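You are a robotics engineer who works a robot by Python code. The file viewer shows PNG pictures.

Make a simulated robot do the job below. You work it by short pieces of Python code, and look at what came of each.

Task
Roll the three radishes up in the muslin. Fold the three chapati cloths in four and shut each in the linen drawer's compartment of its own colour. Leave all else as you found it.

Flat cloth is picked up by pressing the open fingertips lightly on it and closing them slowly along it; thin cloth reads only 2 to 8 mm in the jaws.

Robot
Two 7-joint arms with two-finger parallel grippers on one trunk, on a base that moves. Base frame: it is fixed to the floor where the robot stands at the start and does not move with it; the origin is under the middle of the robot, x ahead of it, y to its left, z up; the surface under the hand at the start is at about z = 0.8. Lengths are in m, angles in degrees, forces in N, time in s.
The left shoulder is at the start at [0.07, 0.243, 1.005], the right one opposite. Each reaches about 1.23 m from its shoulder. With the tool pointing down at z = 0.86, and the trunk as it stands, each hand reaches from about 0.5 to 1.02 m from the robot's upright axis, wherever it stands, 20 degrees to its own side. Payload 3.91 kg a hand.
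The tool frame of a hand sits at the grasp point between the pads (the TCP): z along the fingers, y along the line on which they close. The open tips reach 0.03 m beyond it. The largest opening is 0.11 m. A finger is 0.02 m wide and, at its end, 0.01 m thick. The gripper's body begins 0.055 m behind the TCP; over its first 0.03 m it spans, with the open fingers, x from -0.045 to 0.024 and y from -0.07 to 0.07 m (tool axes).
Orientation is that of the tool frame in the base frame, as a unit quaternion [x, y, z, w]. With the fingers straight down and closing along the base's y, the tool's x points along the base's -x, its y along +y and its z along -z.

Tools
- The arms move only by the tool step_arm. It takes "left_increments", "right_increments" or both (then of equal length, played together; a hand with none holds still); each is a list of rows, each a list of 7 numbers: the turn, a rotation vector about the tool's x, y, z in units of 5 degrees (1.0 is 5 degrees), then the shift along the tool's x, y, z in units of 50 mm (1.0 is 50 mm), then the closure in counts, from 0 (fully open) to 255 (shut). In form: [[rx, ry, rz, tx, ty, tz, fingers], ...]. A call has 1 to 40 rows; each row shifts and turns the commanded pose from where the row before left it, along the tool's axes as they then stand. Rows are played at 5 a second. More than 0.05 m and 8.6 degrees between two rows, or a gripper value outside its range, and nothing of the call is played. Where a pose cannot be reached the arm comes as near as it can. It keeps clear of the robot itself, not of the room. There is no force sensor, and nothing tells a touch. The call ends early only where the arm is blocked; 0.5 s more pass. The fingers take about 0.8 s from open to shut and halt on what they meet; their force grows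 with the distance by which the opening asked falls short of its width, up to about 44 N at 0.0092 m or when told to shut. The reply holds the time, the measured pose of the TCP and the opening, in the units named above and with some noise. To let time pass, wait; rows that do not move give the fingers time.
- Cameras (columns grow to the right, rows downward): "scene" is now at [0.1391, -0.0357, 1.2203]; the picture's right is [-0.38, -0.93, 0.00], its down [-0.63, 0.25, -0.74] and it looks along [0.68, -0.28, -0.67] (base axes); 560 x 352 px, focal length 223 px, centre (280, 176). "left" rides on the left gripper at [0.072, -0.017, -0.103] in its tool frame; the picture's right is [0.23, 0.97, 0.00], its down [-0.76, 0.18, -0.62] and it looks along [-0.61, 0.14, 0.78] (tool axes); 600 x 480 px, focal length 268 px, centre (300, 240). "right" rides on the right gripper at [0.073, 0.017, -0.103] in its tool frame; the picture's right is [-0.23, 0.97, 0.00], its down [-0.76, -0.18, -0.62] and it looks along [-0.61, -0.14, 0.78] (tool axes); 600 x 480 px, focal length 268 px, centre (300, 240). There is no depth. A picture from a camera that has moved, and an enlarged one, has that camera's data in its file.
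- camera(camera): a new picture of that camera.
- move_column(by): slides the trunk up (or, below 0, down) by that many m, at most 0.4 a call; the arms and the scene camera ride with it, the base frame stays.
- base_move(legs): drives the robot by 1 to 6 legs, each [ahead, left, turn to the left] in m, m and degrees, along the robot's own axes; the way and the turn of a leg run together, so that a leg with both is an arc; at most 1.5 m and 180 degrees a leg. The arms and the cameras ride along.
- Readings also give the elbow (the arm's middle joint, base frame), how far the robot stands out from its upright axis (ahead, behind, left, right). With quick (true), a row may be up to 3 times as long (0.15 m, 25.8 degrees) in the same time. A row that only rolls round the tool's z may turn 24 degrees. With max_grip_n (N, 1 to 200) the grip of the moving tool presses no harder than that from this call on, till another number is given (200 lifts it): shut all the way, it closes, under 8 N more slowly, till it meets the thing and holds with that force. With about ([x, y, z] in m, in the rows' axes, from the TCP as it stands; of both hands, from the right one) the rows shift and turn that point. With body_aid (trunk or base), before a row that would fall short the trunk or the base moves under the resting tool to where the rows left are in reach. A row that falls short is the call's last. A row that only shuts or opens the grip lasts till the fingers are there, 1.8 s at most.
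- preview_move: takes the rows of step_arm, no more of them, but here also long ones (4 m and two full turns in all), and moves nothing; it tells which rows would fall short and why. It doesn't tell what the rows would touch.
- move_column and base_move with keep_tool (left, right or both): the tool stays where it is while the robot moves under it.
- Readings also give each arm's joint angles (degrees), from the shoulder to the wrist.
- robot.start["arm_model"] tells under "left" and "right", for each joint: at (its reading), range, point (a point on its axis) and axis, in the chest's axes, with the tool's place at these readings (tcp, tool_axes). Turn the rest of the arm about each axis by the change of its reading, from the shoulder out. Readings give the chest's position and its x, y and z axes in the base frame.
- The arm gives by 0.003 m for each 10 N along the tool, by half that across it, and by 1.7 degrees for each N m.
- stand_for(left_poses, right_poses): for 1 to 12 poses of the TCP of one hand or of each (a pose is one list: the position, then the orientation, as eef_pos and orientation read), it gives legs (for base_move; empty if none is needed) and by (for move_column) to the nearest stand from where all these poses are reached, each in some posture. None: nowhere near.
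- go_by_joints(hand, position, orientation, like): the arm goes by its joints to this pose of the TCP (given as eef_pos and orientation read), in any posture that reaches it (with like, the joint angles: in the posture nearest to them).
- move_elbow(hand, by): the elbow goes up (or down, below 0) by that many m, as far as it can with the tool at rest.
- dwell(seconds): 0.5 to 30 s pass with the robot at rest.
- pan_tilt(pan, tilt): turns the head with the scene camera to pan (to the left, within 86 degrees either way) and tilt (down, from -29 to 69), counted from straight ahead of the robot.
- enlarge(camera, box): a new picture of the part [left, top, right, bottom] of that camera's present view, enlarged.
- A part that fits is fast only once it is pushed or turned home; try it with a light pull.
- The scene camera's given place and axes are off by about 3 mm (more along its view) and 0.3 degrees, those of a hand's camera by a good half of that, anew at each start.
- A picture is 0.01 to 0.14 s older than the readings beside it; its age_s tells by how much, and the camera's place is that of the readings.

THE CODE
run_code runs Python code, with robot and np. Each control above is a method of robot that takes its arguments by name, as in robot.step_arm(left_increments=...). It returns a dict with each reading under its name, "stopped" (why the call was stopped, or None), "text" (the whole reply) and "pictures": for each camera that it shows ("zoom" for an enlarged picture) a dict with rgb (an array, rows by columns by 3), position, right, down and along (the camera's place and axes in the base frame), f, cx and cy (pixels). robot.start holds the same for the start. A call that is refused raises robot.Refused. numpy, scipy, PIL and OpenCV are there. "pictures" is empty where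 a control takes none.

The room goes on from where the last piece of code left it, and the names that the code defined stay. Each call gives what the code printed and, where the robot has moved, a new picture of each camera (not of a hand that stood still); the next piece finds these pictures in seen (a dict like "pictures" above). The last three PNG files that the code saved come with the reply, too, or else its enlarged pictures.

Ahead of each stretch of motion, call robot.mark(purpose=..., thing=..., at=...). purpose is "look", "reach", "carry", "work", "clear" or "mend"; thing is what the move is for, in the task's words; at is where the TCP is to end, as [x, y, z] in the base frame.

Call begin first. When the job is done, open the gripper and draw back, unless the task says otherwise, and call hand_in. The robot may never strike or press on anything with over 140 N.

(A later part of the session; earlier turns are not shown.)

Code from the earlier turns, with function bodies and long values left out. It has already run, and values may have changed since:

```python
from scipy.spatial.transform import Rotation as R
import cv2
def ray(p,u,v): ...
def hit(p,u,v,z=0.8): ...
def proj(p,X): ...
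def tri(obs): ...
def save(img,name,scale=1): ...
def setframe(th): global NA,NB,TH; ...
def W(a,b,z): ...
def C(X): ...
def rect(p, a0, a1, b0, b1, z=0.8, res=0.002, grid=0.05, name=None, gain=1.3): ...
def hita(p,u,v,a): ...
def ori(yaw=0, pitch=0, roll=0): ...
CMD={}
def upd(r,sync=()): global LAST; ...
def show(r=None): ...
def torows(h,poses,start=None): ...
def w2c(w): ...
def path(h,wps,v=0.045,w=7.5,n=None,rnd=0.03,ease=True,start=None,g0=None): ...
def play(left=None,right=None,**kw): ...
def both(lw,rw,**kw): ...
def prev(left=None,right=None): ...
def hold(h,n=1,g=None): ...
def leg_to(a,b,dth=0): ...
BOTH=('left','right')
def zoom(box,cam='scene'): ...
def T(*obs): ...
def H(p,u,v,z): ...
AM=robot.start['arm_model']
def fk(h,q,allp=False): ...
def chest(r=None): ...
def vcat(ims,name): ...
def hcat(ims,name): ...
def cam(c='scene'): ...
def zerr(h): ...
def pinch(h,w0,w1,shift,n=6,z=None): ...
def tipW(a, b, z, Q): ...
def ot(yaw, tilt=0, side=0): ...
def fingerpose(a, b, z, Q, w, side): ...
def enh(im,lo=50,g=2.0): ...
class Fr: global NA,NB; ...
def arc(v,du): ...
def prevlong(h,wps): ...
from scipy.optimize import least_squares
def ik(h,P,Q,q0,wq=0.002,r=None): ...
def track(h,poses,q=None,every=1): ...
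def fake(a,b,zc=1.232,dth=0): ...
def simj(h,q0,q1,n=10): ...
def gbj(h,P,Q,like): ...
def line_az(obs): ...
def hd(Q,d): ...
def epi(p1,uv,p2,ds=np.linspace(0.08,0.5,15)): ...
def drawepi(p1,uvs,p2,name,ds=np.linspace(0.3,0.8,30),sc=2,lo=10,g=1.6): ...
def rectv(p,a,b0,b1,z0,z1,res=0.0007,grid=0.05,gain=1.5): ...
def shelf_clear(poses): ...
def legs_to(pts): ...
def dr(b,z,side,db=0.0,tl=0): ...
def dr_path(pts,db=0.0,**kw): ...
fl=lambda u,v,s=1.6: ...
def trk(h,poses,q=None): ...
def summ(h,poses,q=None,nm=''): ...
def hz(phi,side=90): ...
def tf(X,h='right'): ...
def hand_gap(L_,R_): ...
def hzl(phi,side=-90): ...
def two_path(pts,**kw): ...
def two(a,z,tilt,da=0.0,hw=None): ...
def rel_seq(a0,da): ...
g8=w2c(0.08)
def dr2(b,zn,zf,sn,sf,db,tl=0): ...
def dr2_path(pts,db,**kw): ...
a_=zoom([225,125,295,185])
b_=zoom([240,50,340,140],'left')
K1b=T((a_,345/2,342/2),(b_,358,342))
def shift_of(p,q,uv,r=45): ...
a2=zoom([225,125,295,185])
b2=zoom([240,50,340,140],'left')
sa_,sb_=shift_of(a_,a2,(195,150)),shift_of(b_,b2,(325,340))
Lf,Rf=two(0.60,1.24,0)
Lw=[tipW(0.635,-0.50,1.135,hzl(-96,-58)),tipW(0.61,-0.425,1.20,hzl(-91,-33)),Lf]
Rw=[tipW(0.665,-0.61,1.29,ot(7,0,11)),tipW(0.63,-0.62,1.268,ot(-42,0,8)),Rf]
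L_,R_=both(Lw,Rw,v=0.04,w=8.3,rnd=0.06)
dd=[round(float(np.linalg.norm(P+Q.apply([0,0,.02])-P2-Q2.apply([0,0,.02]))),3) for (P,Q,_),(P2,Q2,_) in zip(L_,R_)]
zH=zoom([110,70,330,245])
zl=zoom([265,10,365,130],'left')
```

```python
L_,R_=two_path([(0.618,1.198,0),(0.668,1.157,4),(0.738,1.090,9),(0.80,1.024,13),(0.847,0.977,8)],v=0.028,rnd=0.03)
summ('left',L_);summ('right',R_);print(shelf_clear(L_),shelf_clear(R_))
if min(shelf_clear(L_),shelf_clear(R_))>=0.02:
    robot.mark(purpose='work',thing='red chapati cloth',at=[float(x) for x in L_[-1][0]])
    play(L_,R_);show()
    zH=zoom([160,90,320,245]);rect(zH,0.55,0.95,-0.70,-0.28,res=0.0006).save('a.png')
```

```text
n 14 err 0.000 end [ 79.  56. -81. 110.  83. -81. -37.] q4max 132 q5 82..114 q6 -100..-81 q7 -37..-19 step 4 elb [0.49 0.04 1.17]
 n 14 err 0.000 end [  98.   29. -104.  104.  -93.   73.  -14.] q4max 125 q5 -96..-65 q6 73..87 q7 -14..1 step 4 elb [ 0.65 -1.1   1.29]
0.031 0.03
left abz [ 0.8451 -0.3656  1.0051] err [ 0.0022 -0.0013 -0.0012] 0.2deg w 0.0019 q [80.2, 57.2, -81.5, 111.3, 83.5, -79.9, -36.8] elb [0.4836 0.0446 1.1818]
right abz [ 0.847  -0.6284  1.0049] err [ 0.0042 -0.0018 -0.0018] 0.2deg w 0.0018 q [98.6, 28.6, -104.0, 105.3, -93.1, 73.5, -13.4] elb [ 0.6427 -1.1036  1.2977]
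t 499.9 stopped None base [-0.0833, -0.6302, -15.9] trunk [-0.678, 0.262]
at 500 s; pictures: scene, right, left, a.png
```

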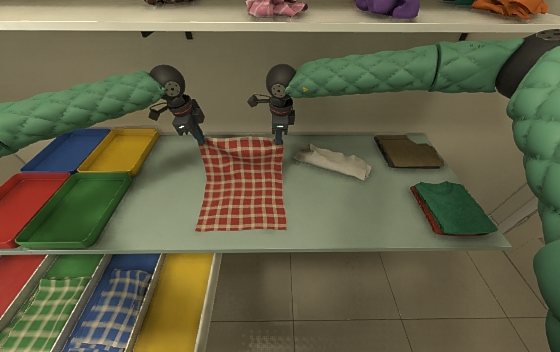

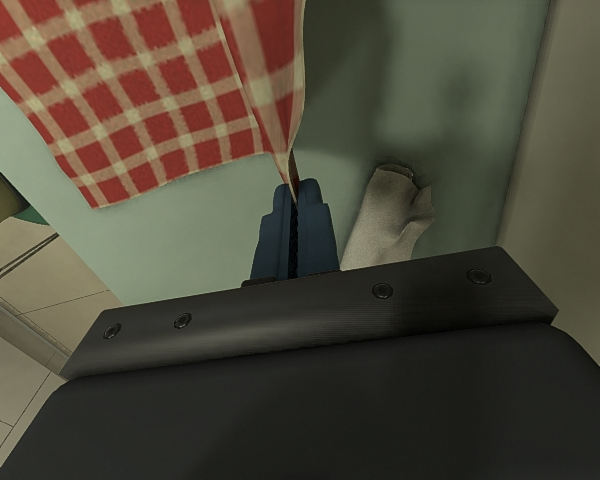

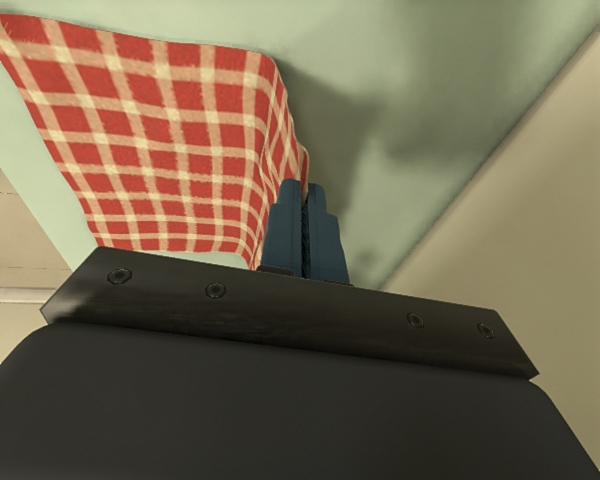

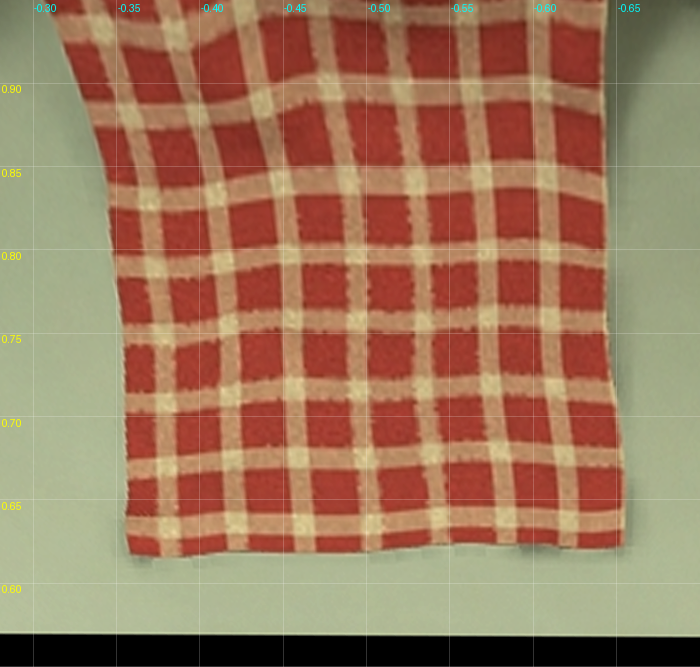

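```python
BC=-0.499
L_,R_=two_path([(0.79,0.966,13,0.002),(0.707,0.90,24,0.005),(0.663,0.839,30,0.006),(0.655,0.820,30,0.006)],v=0.028,rnd=0.03)
summ('left',L_);summ('right',R_);print(shelf_clear(L_),shelf_clear(R_))
robot.mark(purpose='work',thing='red chapati cloth',at=[float(x) for x in L_[-1][0]])
play(L_,R_);show()
zH=zoom([160,140,320,250]);l=cam('left');rr=cam('right')
hcat([rect(zH,0.55,0.90,-0.70,-0.30,res=0.0007),rect(l,0.55,0.90,-0.70,-0.30,res=0.0007,gain=1.1)],'a.png');rect(rr,0.55,0.90,-0.70,-0.30,res=0.0007).save('b.png')
```

```text
n 11 err 0.000 end [ 60.  71. -91. 139.  33. -62. -12.] q4max 139 q5 33..82 q6 -79..-62 q7 -35..-12 step 7 elb [0.35 0.11 1.12]
 n 11 err 0.000 end [  87.   28. -117.  131. -142.   79.   24.] q4max 131 q5 -142..-95 q6 72..79 q7 -11..24 step 6 elb [ 0.65 -1.09  1.19]
0.063 0.061
left abz [ 0.6365 -0.3685  0.845 ] err [ 0.0024 -0.0022 -0.0007] 0.2deg w 0.0019 q [60.1, 70.9, -90.3, 139.0, 33.3, -62.7, -11.7] elb [0.3475 0.1074 1.1248]
right abz [ 0.6471 -0.6296  0.8476] err [ 0.0011 -0.001   0.0017] 0.3deg w 0.0018 q [88.3, 27.4, -117.8, 131.0, -141.8, 78.2, 25.3] elb [ 0.6502 -1.0958  1.2014]
t 502.6 stopped None base [-0.0833, -0.6301, -15.9] trunk [-0.678, 0.262]
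at 503 s; pictures: scene, right, left, a.png, b.png
```

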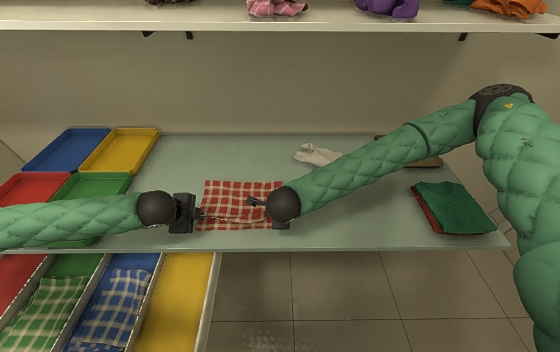

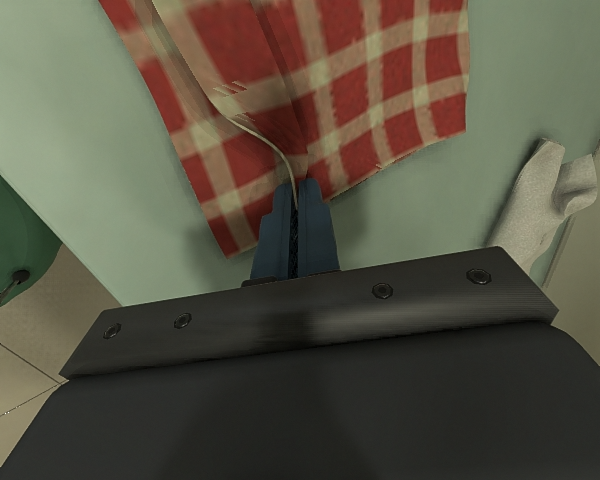

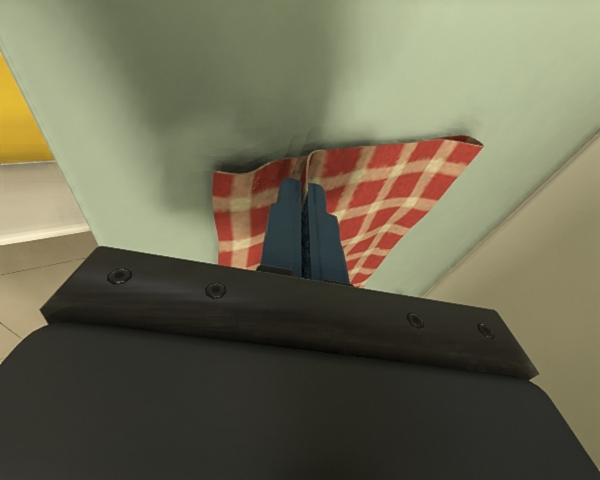

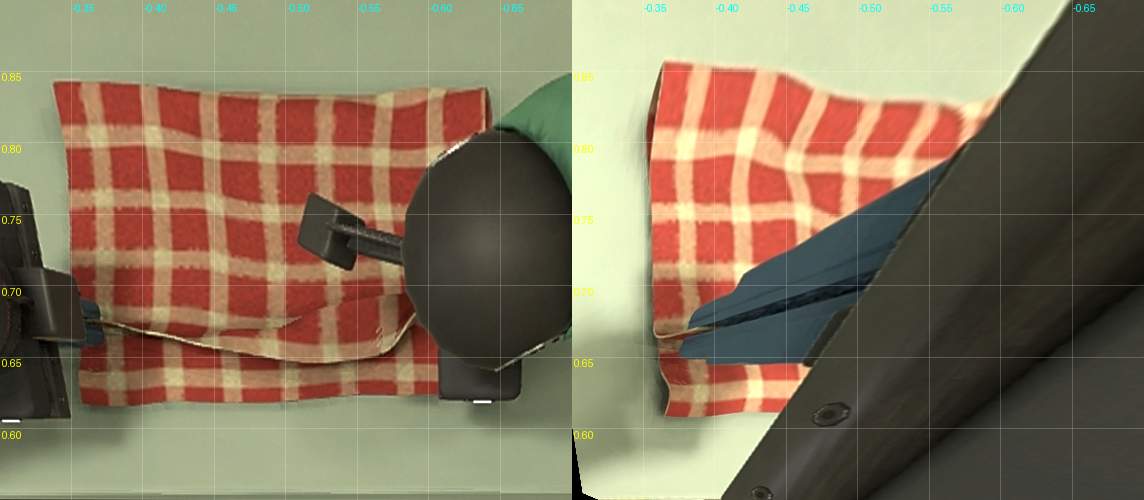

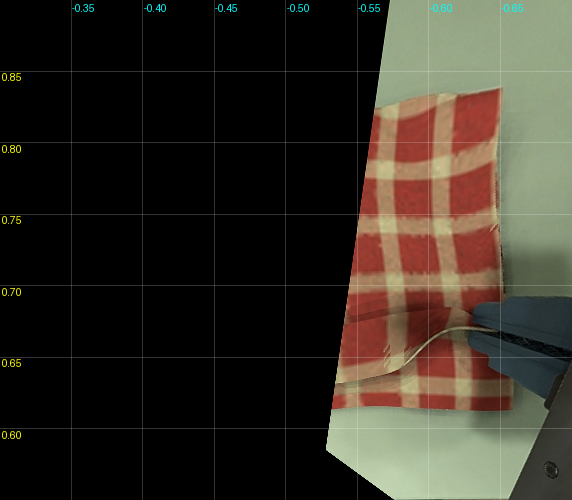

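```python
L1,R1=rel_seq(0.653,0.005)
bc=-0.503
Lw=[(W(0.603,-0.39,0.92),ot(-62,18,-7),w2c(0.05)),(W(0.617,bc,0.895),ot(0,7),w2c(0.08))]
Rw=[(W(0.665,-0.63,0.92),ot(-62,14,2),w2c(0.05)),(W(0.775,-0.58,0.92),ot(-25,4),w2c(0.07)),(W(0.797,-0.497,0.895),ot(0),w2c(0.08))]
n=max(len(path('left',Lw,start=L1[-1][:2],g0=L1[-1][2],w=8.2)),len(path('right',Rw,start=R1[-1][:2],g0=R1[-1][2],w=8.2)))
L_=L1+path('left',Lw,start=L1[-1][:2],g0=L1[-1][2],w=8.2,n=n,rnd=0.06);R_=R1+path('right',Rw,start=R1[-1][:2],g0=R1[-1][2],w=8.2,n=n,rnd=0.06)
summ('left',L_);summ('right',R_);print(hand_gap(L_,R_).min())
robot.mark(purpose='reach',thing='red chapati cloth',at=[float(x) for x in W(0.625,bc,0.83)])
play(L_,R_);show()
zH=zoom([160,140,320,250]);l=cam('left');rr=cam('right')
hcat([rect(zH,0.55,0.90,-0.70,-0.30,res=0.0007),rect(l,0.55,0.90,-0.70,-0.30,res=0.0007,gain=1.1)],'a.png');rect(rr,0.55,0.90,-0.70,-0.30,res=0.0007).save('b.png')
zl=zoom([150,70,450,230],'left');rect(zl,0.595,0.665,-0.60,-0.40,z=0.802,res=0.0002,grid=0.01,gain=1.1).save('c.png')
```

```text
n 20 err 0.000 end [ 60.  47. -77. 134.  61. -96.  83.] q4max 143 q5 32..61 q6 -96..-62 q7 -12..83 step 9 elb [ 0.51 -0.01  1.04]
 n 20 err 0.000 end [  94.   13. -111.   96.  -87.   69.  -98.] q4max 134 q5 -142..-87 q6 66..80 q7 -98..27 step 11 elb [ 0.69 -0.95  1.26]
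0.043
left abz [ 0.6188 -0.504   0.8943] err [ 0.0018 -0.001  -0.0007] 0.3deg w 0.0826 q [59.8, 47.8, -77.4, 135.6, 60.9, -96.2, 84.0] elb [ 0.5044 -0.0142  1.0464]
right abz [ 0.7999 -0.499   0.8941] err [ 0.0029 -0.002  -0.0009] 0.3deg w 0.0789 q [96.4, 11.9, -113.0, 96.6, -86.4, 67.8, -97.4] elb [ 0.6916 -0.9534  1.2786]
t 507.7 stopped None base [-0.0833, -0.6302, -15.9] trunk [-0.678, 0.262]
at 508 s; pictures: scene, right, left, a.png, b.png, c.png
```

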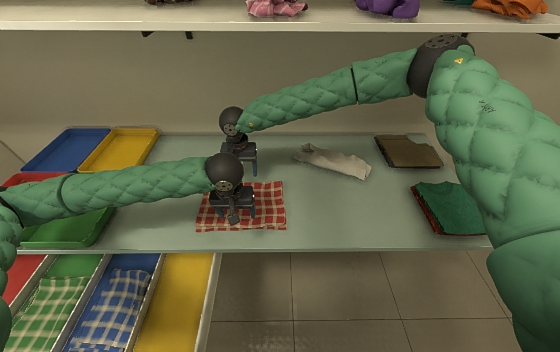

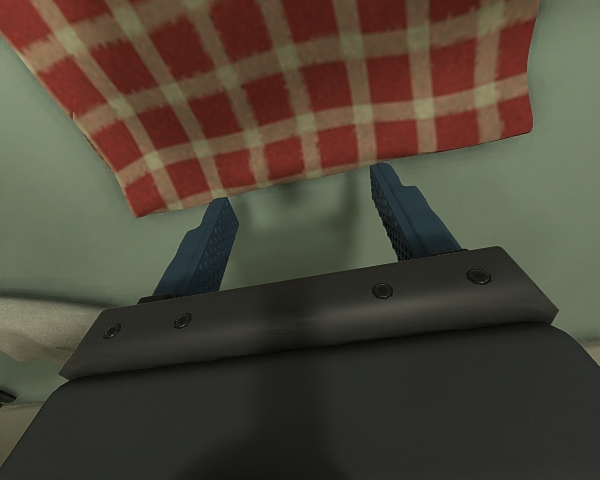

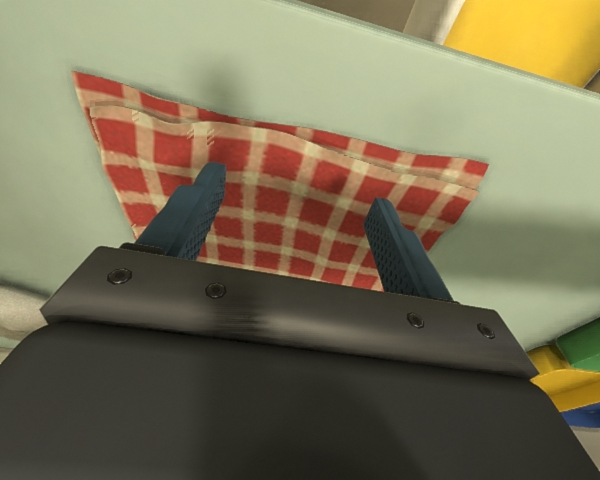

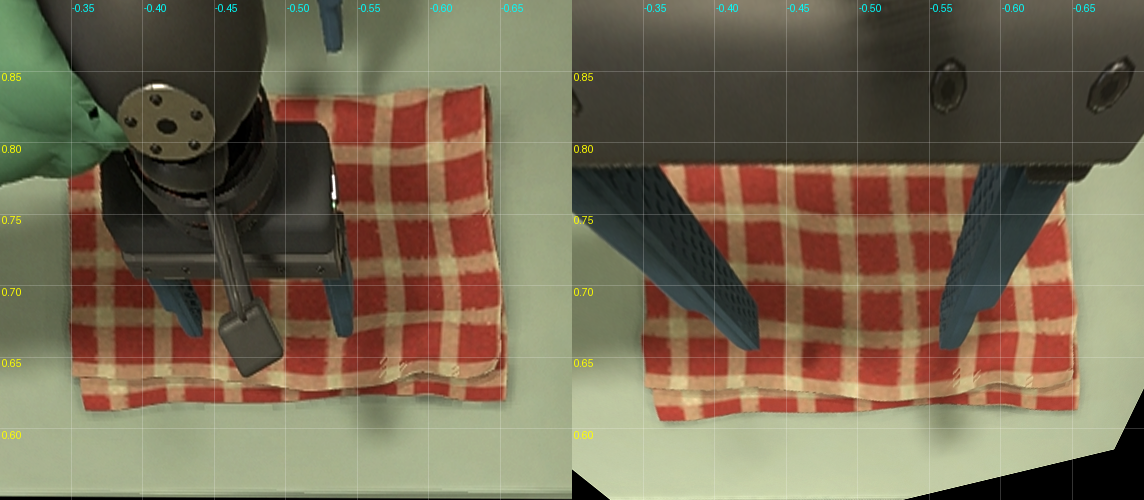

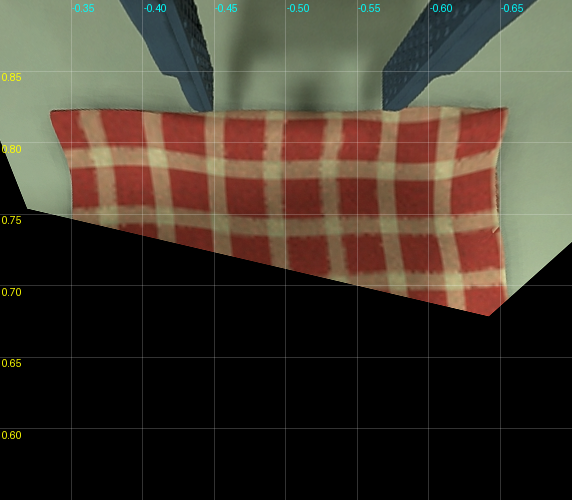

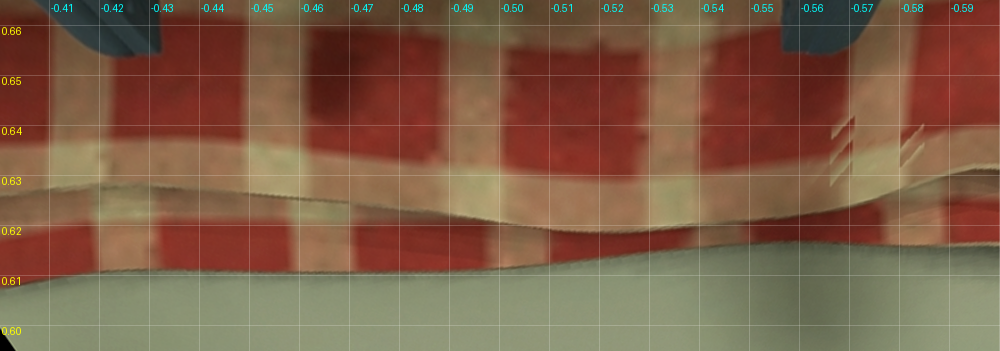

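```python
robot.mark(purpose='work',thing='red chapati cloth',at=[float(x) for x in W(0.6195,-0.503,0.829)])
aN,bN,aF,bF=0.6195,-0.503,0.794,-0.495;tN=7.5
L_=[(W(aN,bN,z),ot(0,tN),g8) for z in (0.882,0.862,0.845,0.835,0.8305,0.8288)]
R_=[(W(aF,bF,z),ot(0),g8) for z in (0.882,0.862,0.845,0.836,0.8315,0.8298)]
N=14
for i in range(1,N+1):
    t=i/N;w=max(0.08*(1-t*1.04),0)
    L_.append((W(aN,bN,0.8288+0.0008*t),ot(0,tN),w2c(w)));R_.append((W(aF,bF,0.8298),ot(0.12*(-1)**i),w2c(w)))
for k in (1,2):
    L_.append((W(aN,bN,0.8296+0.0005*k),ot(0,tN),255));R_.append((W(aF,bF,0.8298+0.0005*k),ot(0),255))
R_=[(P,ot(0),g) for P,Q,g in R_]
play(L_,R_);show()
zl=zoom([200,100,400,260],'left');zr=zoom([200,100,400,260],'right');zs=zoom([185,165,305,245])
hcat([zl['rgb'],enh(zr['rgb'],10,1.5)],'a.png');save(enh(zs['rgb'],10,1.5),'b.png',1.6)
```

```text
left abz [ 0.6222 -0.5035  0.8316] err [ 0.0027 -0.0005  0.001 ] 0.4deg w 0.0037 q [56.0, 47.9, -80.8, 132.4, 54.2, -91.6, 81.8] elb [ 0.49   -0.0135  1.0178]
right abz [ 0.7974 -0.4949  0.8321] err [0.0034 0.0001 0.0013] 0.2deg w 0.0032 q [92.2, 10.6, -115.0, 94.4, -90.1, 65.1, -97.1] elb [ 0.6919 -0.9415  1.2389]
t 513.3 stopped None base [-0.0833, -0.6301, -15.9] trunk [-0.678, 0.262]
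at 513 s; pictures: scene, right, left, a.png, b.png
```

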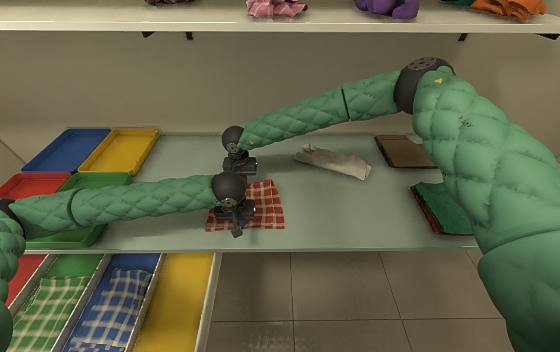

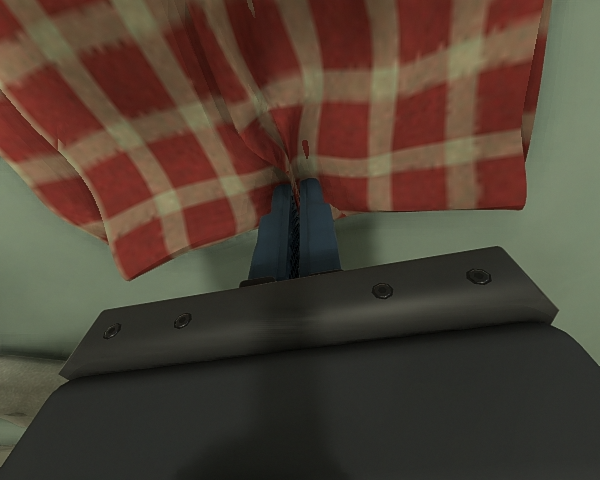

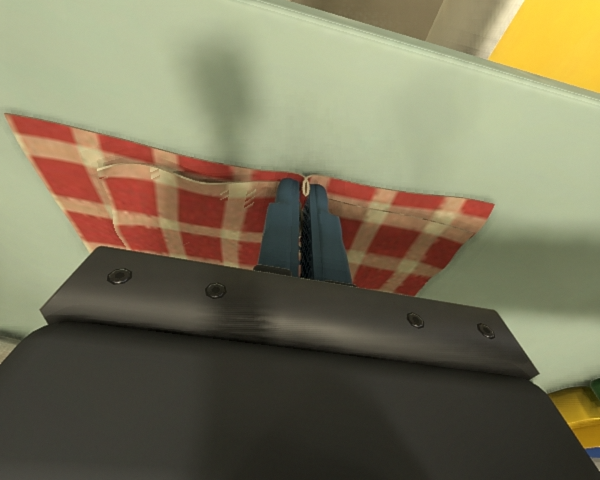

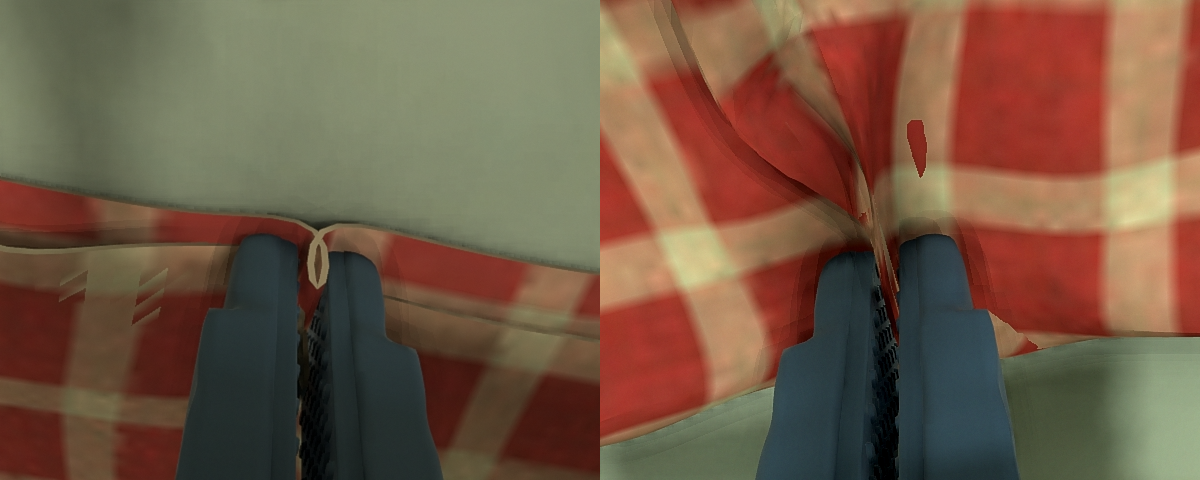

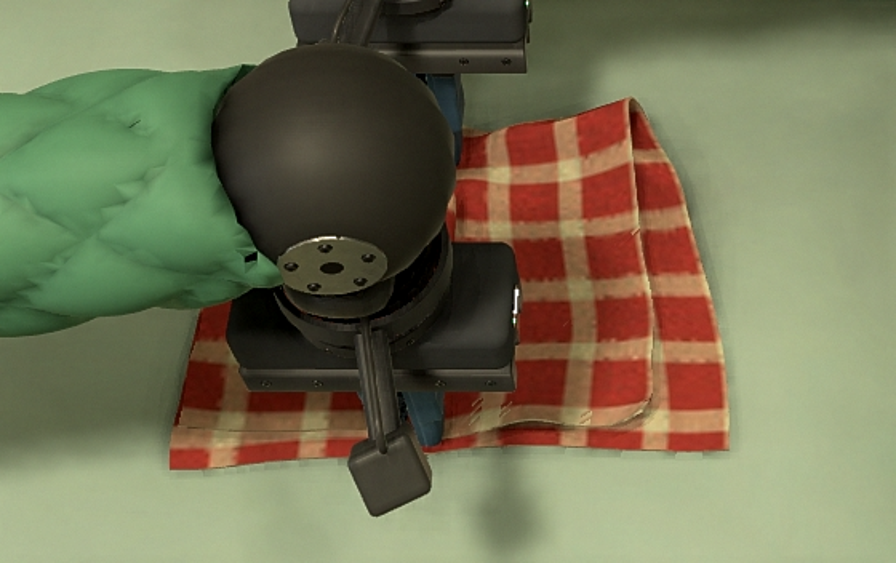

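```python
robot.mark(purpose='work',thing='red chapati cloth',at=[float(x) for x in W(0.622,-0.499,1.015)])
L_,R_=both([(W(0.6205,-0.502,0.87),ot(0,6.5)),(W(0.622,-0.499,1.015),ot(0,4))],[(W(0.794,-0.496,0.87),ot(0)),(W(0.7935,-0.499,1.015),ot(0))],v=0.024)
summ('left',L_);summ('right',R_);print(shelf_clear(R_))
play(L_,R_);show()
zl=zoom([200,60,400,220],'left');zr=zoom([200,0,420,200],'right');zs=zoom([190,135,290,225])
hcat([zl['rgb'],enh(zr['rgb'],10,1.5)],'a.png');save(enh(zs['rgb'],10,1.5),'b.png',1.6)
```

```text
n 9 err 0.000 end [  68.   47.  -70.  136.   78. -103.   85.] q4max 136 q5 56..78 q6 -103..-93 q7 82..85 step 3 elb [ 0.54 -0.02  1.09]
 n 9 err 0.000 end [ 102.   14. -108.   99.  -80.   74.  -99.] q4max 99 q5 -89..-80 q6 65..74 q7 -99..-98 step 1 elb [ 0.68 -0.97  1.34]
0.047
left abz [ 0.6255 -0.4992  1.0153] err [ 0.0035 -0.0002  0.0003] 0.3deg w 0.0037 q [68.2, 47.3, -69.6, 136.8, 78.0, -103.0, 85.5] elb [ 0.5314 -0.0188  1.0999]
right abz [ 0.7963 -0.5002  1.0141] err [ 0.0028 -0.0012 -0.0009] 0.1deg w 0.0031 q [103.2, 14.1, -107.7, 99.6, -79.9, 73.7, -98.1] elb [ 0.6792 -0.9753  1.3438]
t 516.2 stopped None base [-0.0833, -0.6302, -15.9] trunk [-0.678, 0.262]
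at 517 s; pictures: scene, right, left, a.png, b.png
```

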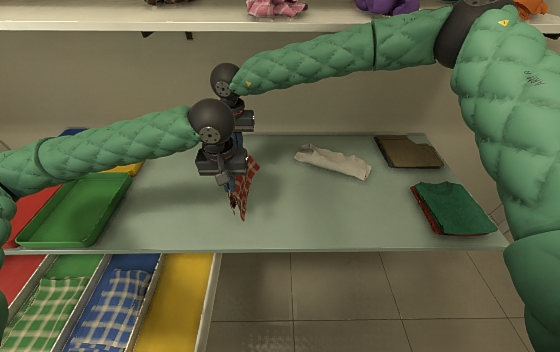

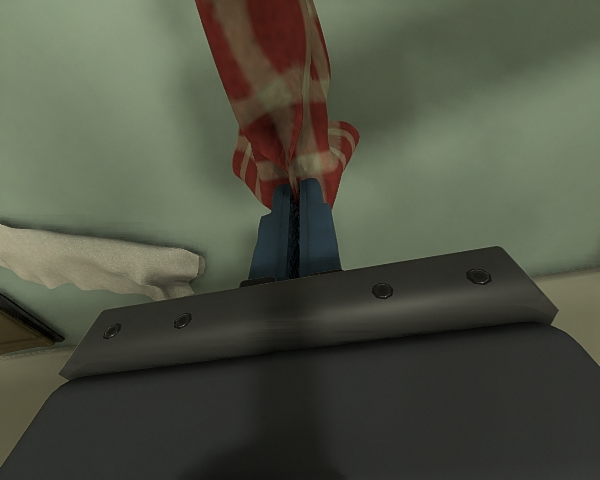

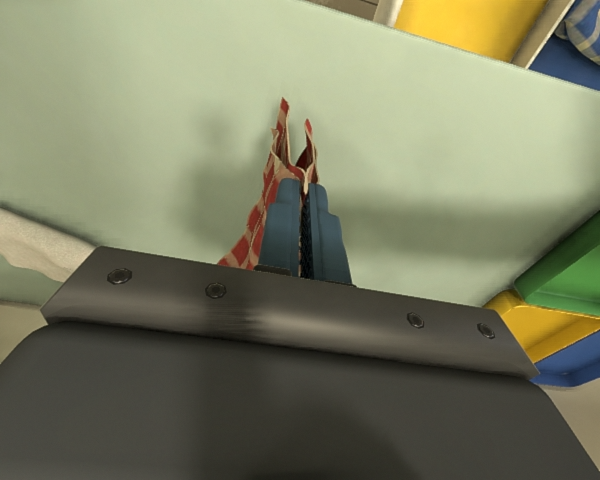

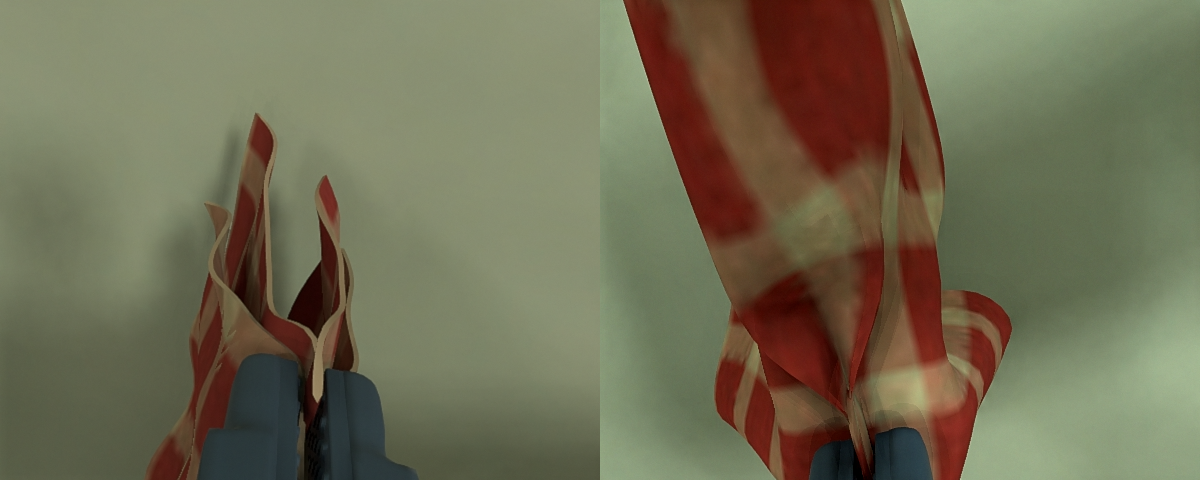

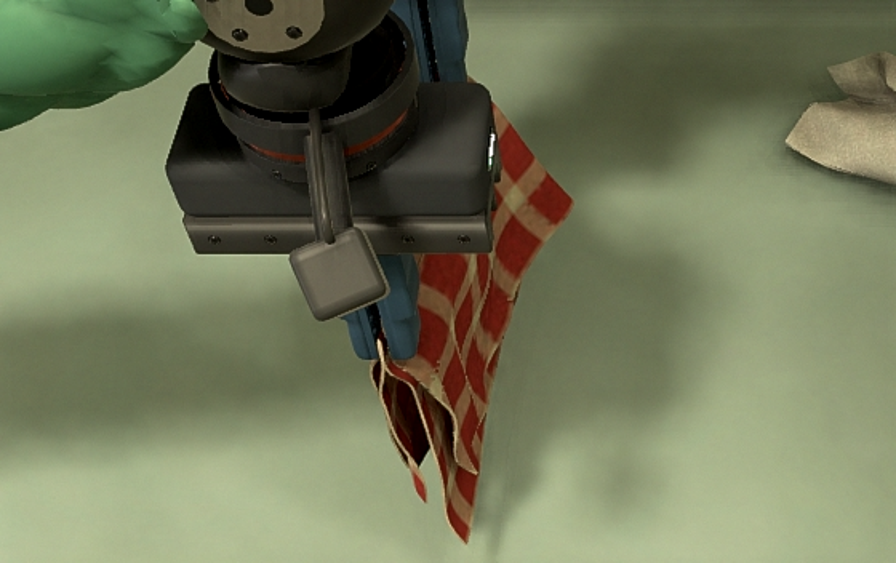

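```python
legs=legs_to([(-0.04,-0.59),(-0.212,-0.135)]);print(legs)
robot.mark(purpose='carry',thing='red chapati cloth',at=[float(x) for x in W(0.313,0.175,0.726)])
r=robot.base_move(legs=legs);upd(r,BOTH);show();print(C(r['robot x, y, heading'][:2]+[0]))
l=cam('left');z1=zoom([95,165,395,300]);rr=cam('right')
i1=rect(z1,0.15,0.65,-0.30,0.52,z=0.725,res=0.001);i2=rect(l,0.15,0.65,-0.30,0.52,z=0.725,res=0.001,gain=1.0)
save(np.vstack([np.array(i1),np.array(i2)]),'a.png')
```

```text
[[-0.12944628156388116, 0.03870882521575404, 0.0], [-0.17438000580985333, 0.454093177193575, 0.0]]
left abz [ 0.3277 -0.015   1.0146] err [0. 0. 0.] 0.0deg w 0.0037 q [68.2, 47.4, -69.6, 136.8, 78.0, -102.9, 85.4] elb [0.2367 0.4688 1.0977]
right abz [ 0.4974 -0.0177  1.0129] err [0. 0. 0.] 0.0deg w 0.0031 q [103.2, 14.0, -107.7, 99.7, -79.9, 73.7, -98.0] elb [ 0.3793 -0.4929  1.3446]
t 521.4 stopped None base [-0.2384, -0.0833, -16.3] trunk [-0.678, 0.262]
[-0.2072 -0.1443  0.    ]
at 522 s; pictures: scene, right, left, a.png
```

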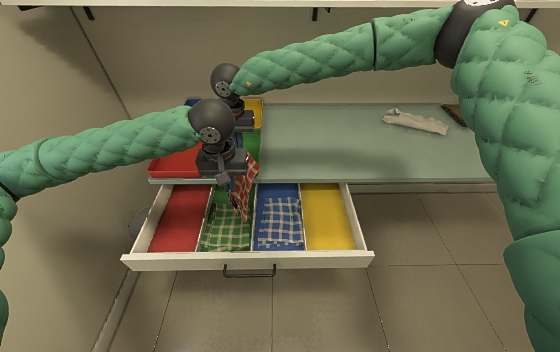

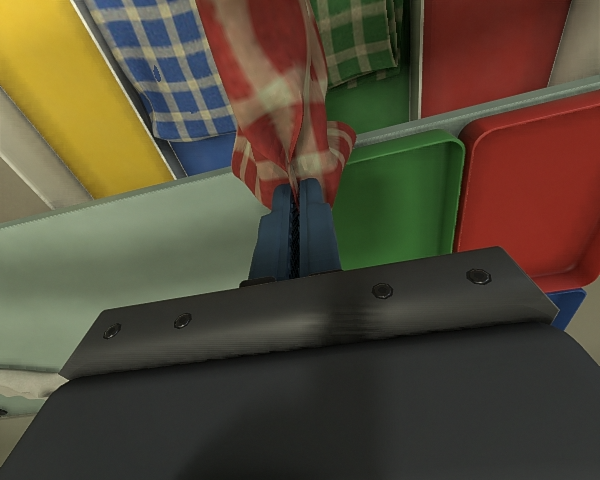

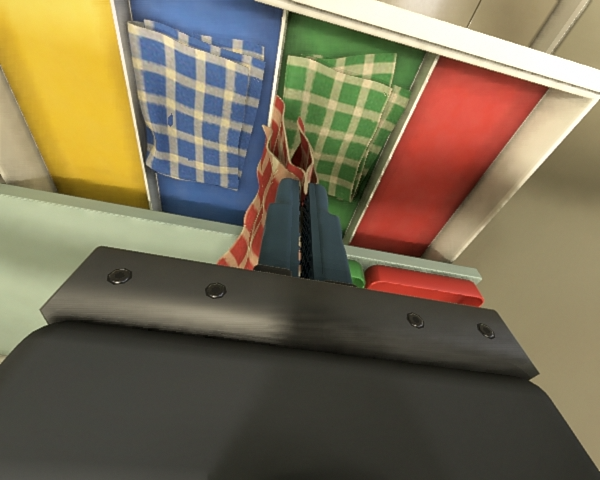

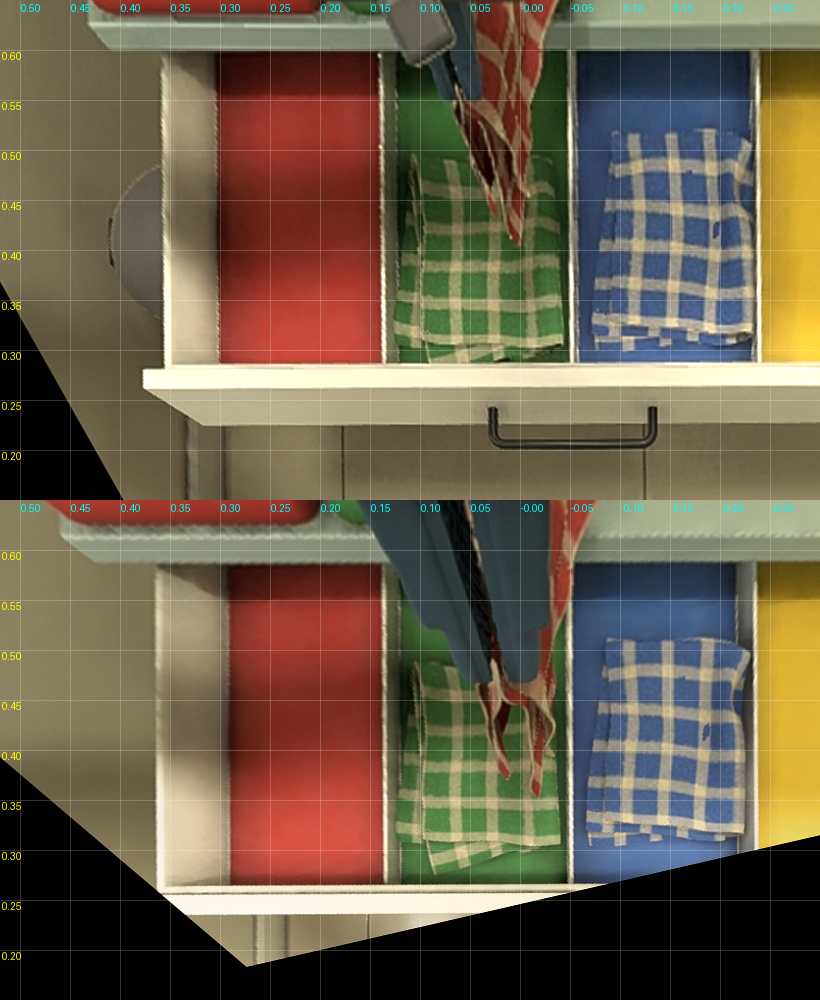

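```python
AN,AF=0.316,0.486
ptsA=[(0.33,0.965,0.960,3,10,4),(0.398,0.918,0.905,6,20,3),(0.385,0.868,0.853,9,26,2),(0.345,0.853,0.837,11,26,1),(0.295,0.838,0.826,12,24,0),(0.262,0.815,0.808,12,21,0)]
La,Ra=dr2_path(ptsA[:1],0.0,v=0.042,ease=True)
wA=[dr2(*p[:5],0.0,p[5]) for p in ptsA]
L_,R_=both([x[0] for x in wA],[x[1] for x in wA],v=0.03,rnd=0.025)
summ('left',L_);summ('right',R_);print(hand_gap(L_,R_).min());Qs,em,els=trk('left',L_);print('left elbow max b',els[:,1].max());Qs,em,els=trk('right',R_);print(els.round(2)[::4],Qs[:,3].min());prev(L_,R_)
```

```text
n 22 err 0.000 end [ 54.  74. -77. 130.  62. -90.  58.] q4max 138 q5 62..80 q6 -102..-81 q7 40..83 step 4 elb [0.03 0.61 1.13]
 n 22 err 0.000 end [  85.   -7. -108.   75.  -87.   50.  -99.] q4max 98 q5 -87..-79 q6 49..73 q7 -103..-97 step 4 elb [ 0.39 -0.28  1.17]
0.024
left elbow max b 0.6457288408593961
[[ 0.39 -0.47  1.34]
 [ 0.4  -0.37  1.32]
 [ 0.39 -0.27  1.29]
 [ 0.36 -0.18  1.25]
 [ 0.36 -0.19  1.17]
 [ 0.39 -0.27  1.17]] 58.53383067757179
every row is in reach
at 524 s; pictures: scene
```

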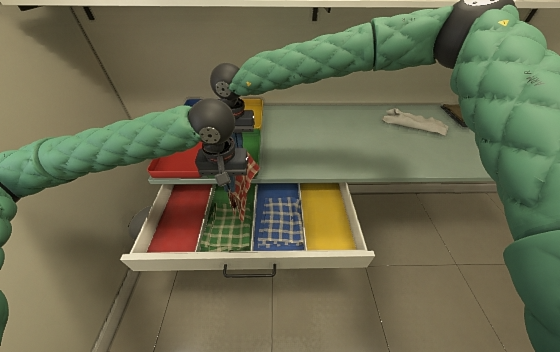

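```python
s=cam('scene');zw=zoom([40,0,200,352]);save(enh(s['rgb'][:,:260],10,1.8),'a.png',3)
for uv in [(100,50),(131,112)]: print('corner',hita(s,*uv,1.135))
print(LAST['stands out'],C(LAST['left_elbow']))
```

```text
corner [1.135  0.7097 1.101 ]
corner [1.135  0.7165 0.771 ]
[0.756, 0.27, 0.71, 0.413] [0.2367 0.4688 1.0977]
at 524 s; pictures: a.png
```

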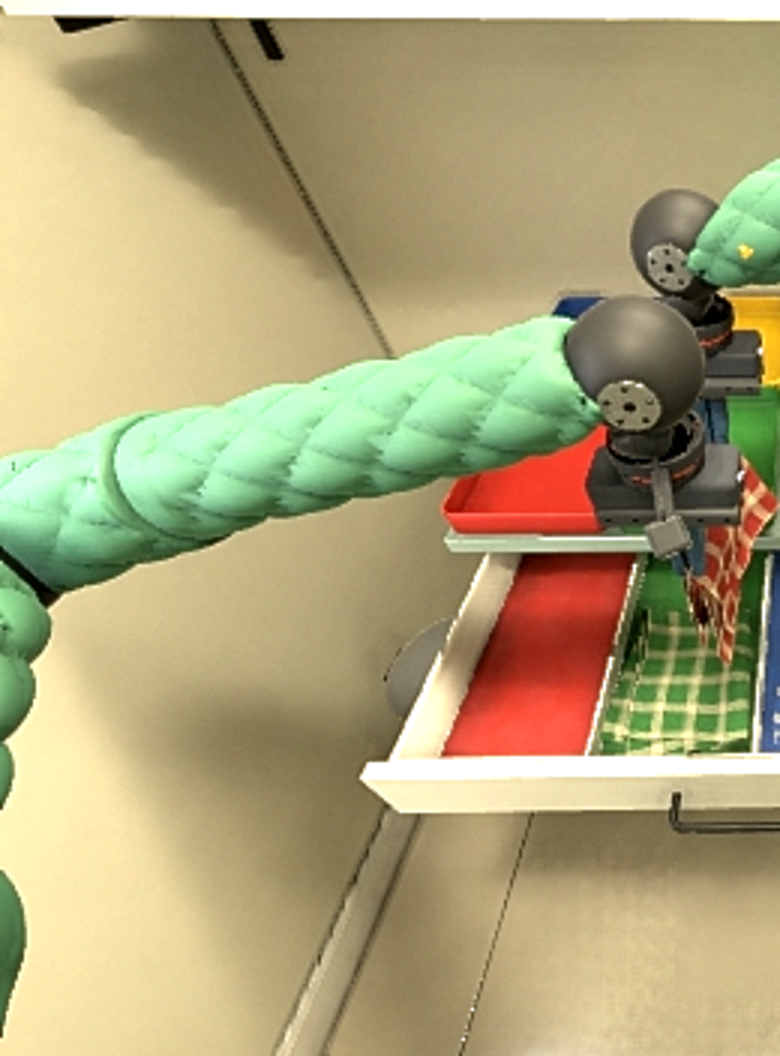

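```python
for uv in [(215,25),(300,190),(390,355)]: print('corner',hita(s,uv[0]/3,uv[1]/3,1.135))
for uv in [(330,1052),(420,817)]: print('floor',H(s,uv[0]/3,uv[1]/3,0.0))
for uv in [(275,1052),(385,812)]: print('top of skirting',H(s,uv[0]/3,uv[1]/3,0.08),H(s,uv[0]/3,uv[1]/3,0.12))
r=LAST;print('elbow radius',r['stands out'][2]-(C(r['left_elbow'])[1]-C(r['robot x, y, heading'][:2]+[0])[1]))
```

```text
corner [1.135  0.7384 1.2634]
corner [1.135  0.7441 1.0404]
corner [1.135  0.7422 0.7291]
floor [0.1115 0.7218 0.    ]
floor [ 0.5066  0.7373 -0.    ]
top of skirting [0.1028 0.7624 0.08  ] [0.098  0.7358 0.12  ]
top of skirting [0.4858 0.7631 0.08  ] [0.4697 0.7365 0.12  ]
elbow radius 0.09682280481039851
at 524 s; pictures: none, as the robot has not moved
```

```python
def ik_elb(h,P,Q,q0,zel):
    cp,cR=chest();lim=np.array(AM[h]['range'])
    def f(q):
        p,M,pts=fk(h,q,True);return np.r_[(cR@p+cp-P)*10,R.from_matrix(Q.as_matrix().T@cR@M).as_rotvec()*2,((cR@pts[3]+cp)[2]-zel)*2]
    s_=least_squares(f,np.clip(q0,lim[:,0]+.01,lim[:,1]-.01),bounds=(lim[:,0],lim[:,1]));return s_.x,np.linalg.norm(s_.fun)
ptsB=[(0.245,0.775,0.770,12,17),(0.225,0.735,0.735,12,14),(0.195,0.712,0.714,12,12),(0.174,0.698,0.703,12,12)]
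wB=[dr2(*p,0.0) for p in ptsB]
Lall,Rall=both([x[0] for x in wA+wB],[x[1] for x in wA+wB],v=0.03,rnd=0.025)
for zel in (0.95,1.0,1.3,1.4,1.48):
    q,e=ik_elb('left',*CMD['left'],LAST['left_joint angles'],zel)
    Qs,em,els=trk('left',Lall,q)
    print(zel,q.round(0),'%.3f'%e,'err %.3f'%em,'max b',els[:,1].max().round(3),els[els[:,1].argmax()].round(2),'end',Qs[-1].round(0),els[-1].round(2))
```

```text
0.95 [  52.   41.  -53.  136.   72. -115.   81.] 0.081 err 0.000 max b 0.646 [-0.1   0.65  1.23] end [ 30.  58. -61. 124.  47. -97.  60.] [0.04 0.54 0.97]
1.0 [  54.   41.  -55.  136.   73. -114.   82.] 0.000 err 0.000 max b 0.646 [-0.1   0.65  1.23] end [ 32.  59. -63. 124.  47. -96.  61.] [0.05 0.55 0.98]
1.3 [ 102.   47. -107.  136.   86.  -79.   88.] 0.000 err 0.000 max b 0.646 [-0.1   0.65  1.22] end [  82.   58. -122.  124.   58.  -74.   77.] [0.18 0.54 1.16]
1.4 [ 117.   42. -123.  136.   89.  -66.   89.] 0.000 err 0.000 max b 0.646 [-0.1   0.65  1.21] end [  94.   52. -137.  124.   61.  -65.   83.] [0.23 0.51 1.22]
1.48 [ 127.   36. -135.  136.   93.  -56.   89.] 0.000 err 0.000 max b 0.645 [-0.11  0.65  1.21] end [  96.   50. -140.  124.   61.  -63.   84.] [0.24 0.5  1.24]
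at 524 s; pictures: none, as the robot has not moved
```

```python
sh=lambda ps,d:[(P+NB*d,Q,g) for P,Q,g in ps]
for d in (0.05,0.07):
    for h,ps in (('left',Lall),('right',Rall)):
        pre=path(h,[(ps[0][0]+NB*d,ps[0][1])],n=3)
        Qs,em,els=trk(h,pre+sh(ps,d));print(d,h,'err %.3f'%em,'q4',Qs[:,3].min().round(),Qs[:,3].max().round(),'q2',Qs[:,1].min().round(),Qs[:,1].max().round(),'elb max b',(els[:,1].max()-d).round(3))
```

```text
0.05 left err 0.000 q4 124.0 138.0 q2 49.0 94.0 elb max b 0.597
0.05 right err 0.215 q4 53.0 97.0 q2 -23.0 12.0 elb max b -0.191
0.07 left err 0.000 q4 123.0 138.0 q2 50.0 96.0 elb max b 0.577
0.07 right err 0.362 q4 53.0 97.0 q2 -23.0 12.0 elb max b -0.21
at 524 s; pictures: none, as the robot has not moved
```

```python
pA=[(0.052,0.895,0.880,-6,-16,3),(0.072,0.838,0.817,-9,-25,2),(0.116,0.822,0.798,-11,-25,1),(0.166,0.802,0.787,-12,-23,0),(0.201,0.783,0.774,-12,-20,0)]
pB=[(0.246,0.748,0.746,-9,-13,0),(0.270,0.716,0.718,-6,-7,0),(0.280,0.700,0.704,-5,-5,0)]
Lall,Rall=dr2_path(pA+pB,0.0,v=0.025,rnd=0.02)
for d in (0.0,0.03,0.05):
    for h,ps in (('left',Lall),('right',Rall)):
        pre=path(h,[(ps[0][0]+NB*d,ps[0][1])],n=3)
        Qs,em,els=trk(h,pre+sh(ps,d));print(d,h,'err %.3f'%em,'q4',Qs[:,3].min().round(),Qs[:,3].max().round(),'q2',Qs[:,1].min().round(),Qs[:,1].max().round(),'q6',Qs[:,5].min().round(),Qs[:,5].max().round(),'elb max b',(els[:,1].max()-d).round(3),els[-1].round(2))
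print(hand_gap(Lall,Rall).min());prev(Lall,Rall)
```

```text
0.0 left err 0.000 q4 121.0 137.0 q2 47.0 77.0 q6 -103.0 -64.0 elb max b 0.622 [-0.01  0.62  1.12]
0.0 right err 0.000 q4 50.0 99.0 q2 -23.0 14.0 q6 74.0 86.0 elb max b -0.143 [ 0.33 -0.14  1.1 ]
0.03 left err 0.000 q4 119.0 137.0 q2 48.0 80.0 q6 -102.0 -63.0 elb max b 0.598 [-0.02  0.63  1.13]
0.03 right err 0.110 q4 48.0 98.0 q2 -23.0 13.0 q6 74.0 95.0 elb max b -0.171 [ 0.3  -0.14  1.02]
0.05 left err 0.000 q4 118.0 137.0 q2 49.0 81.0 q6 -102.0 -62.0 elb max b 0.582 [-0.03  0.63  1.14]
0.05 right err 0.243 q4 49.0 98.0 q2 -23.0 12.0 q6 74.0 99.0 elb max b -0.191 [ 0.3  -0.14  1.02]
0.023
every row is in reach
at 524 s; pictures: scene
```

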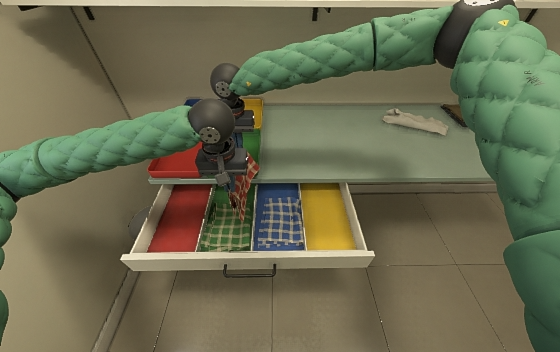

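```python
L_,R_=dr2_path(pA,0.0,v=0.025,rnd=0.02)
robot.mark(purpose='carry',thing='red chapati cloth',at=[float(x) for x in dr2(*pB[-1][:5],0.0)[0][0]])
play(L_,R_);show();print('left extent b',LAST['stands out'][2]+C(LAST['robot x, y, heading'][:2]+[0])[1])
zl=zoom([150,60,380,270],'left');zr=zoom([140,0,400,240],'right')
hcat([zl['rgb'],enh(zr['rgb'],10,1.6)],'z.png')
```

```text
left abz [0.3167 0.2072 0.8119] err [ 0.0007 -0.     -0.0004] 0.3deg w 0.0037 q [46.7, 76.3, -72.2, 128.8, 73.2, -67.7, 52.3] elb [-0.0006  0.6135  1.1293]
right abz [0.4869 0.2118 0.8033] err [0.0009 0.0006 0.0011] 0.4deg w 0.0032 q [85.7, -20.1, -115.5, 60.5, -85.4, 86.2, -99.9] elb [ 0.3533 -0.1781  1.1803]
t 527.3 stopped None base [-0.2384, -0.0836, -16.4] trunk [-0.678, 0.262]
left extent b 0.7093691241810365
at 528 s; pictures: scene, right, left, z.png
```

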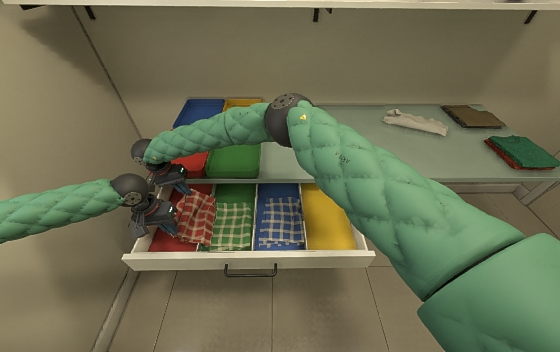

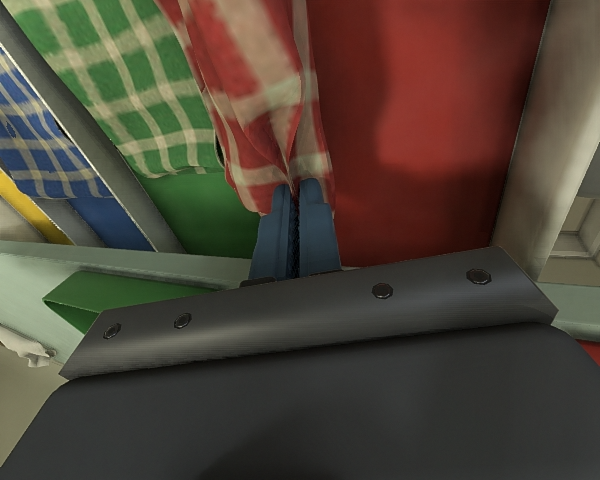

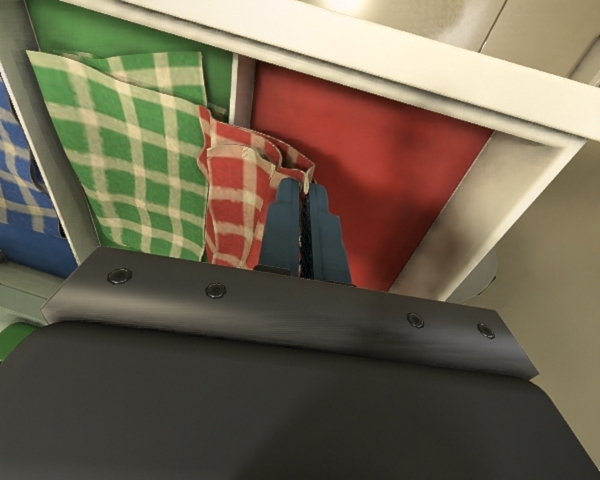

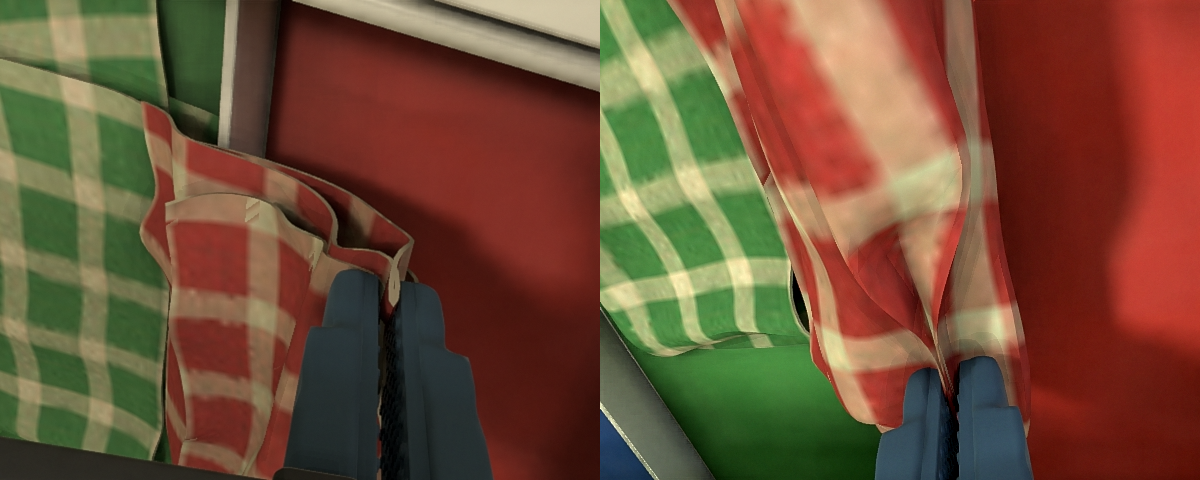

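```python
L_,R_=dr2_path(pB,0.0,v=0.02,rnd=0.015)
Qs,em,els=trk('left',L_);print(els[:,1].max());prev(L_,R_)
play(L_,R_);show();print('left extent b',LAST['stands out'][2]+C(LAST['robot x, y, heading'][:2]+[0])[1])
l=cam('left');r=cam('right')
i2=rect(l,0.25,0.55,0.10,0.35,z=0.69,res=0.0006,gain=1.2)
i3=rect(r,0.25,0.55,0.10,0.35,z=0.69,res=0.0006,gain=1.5)
z1=zoom([125,180,235,262])
hcat([i2,i3,enh(z1['rgb'],10,1.6)],'z.png')
```

```text
0.6238017858740236
every row is in reach
left abz [0.3169 0.2824 0.7304] err [ 0.0009 -0.0002  0.0005] 0.3deg w 0.0037 q [42.0, 77.3, -75.2, 121.4, 66.3, -64.3, 47.5] elb [-0.0208  0.6111  1.1271]
right abz [0.4878 0.2833 0.7362] err [0.0018 0.0007 0.0023] 0.3deg w 0.0032 q [74.7, -22.3, -108.4, 51.3, -94.9, 75.9, -103.6] elb [ 0.326  -0.1587  1.0954]
t 529.4 stopped None base [-0.2384, -0.0836, -16.4] trunk [-0.678, 0.262]
left extent b 0.7123691241810364
at 529 s; pictures: scene, right, left, z.png
```

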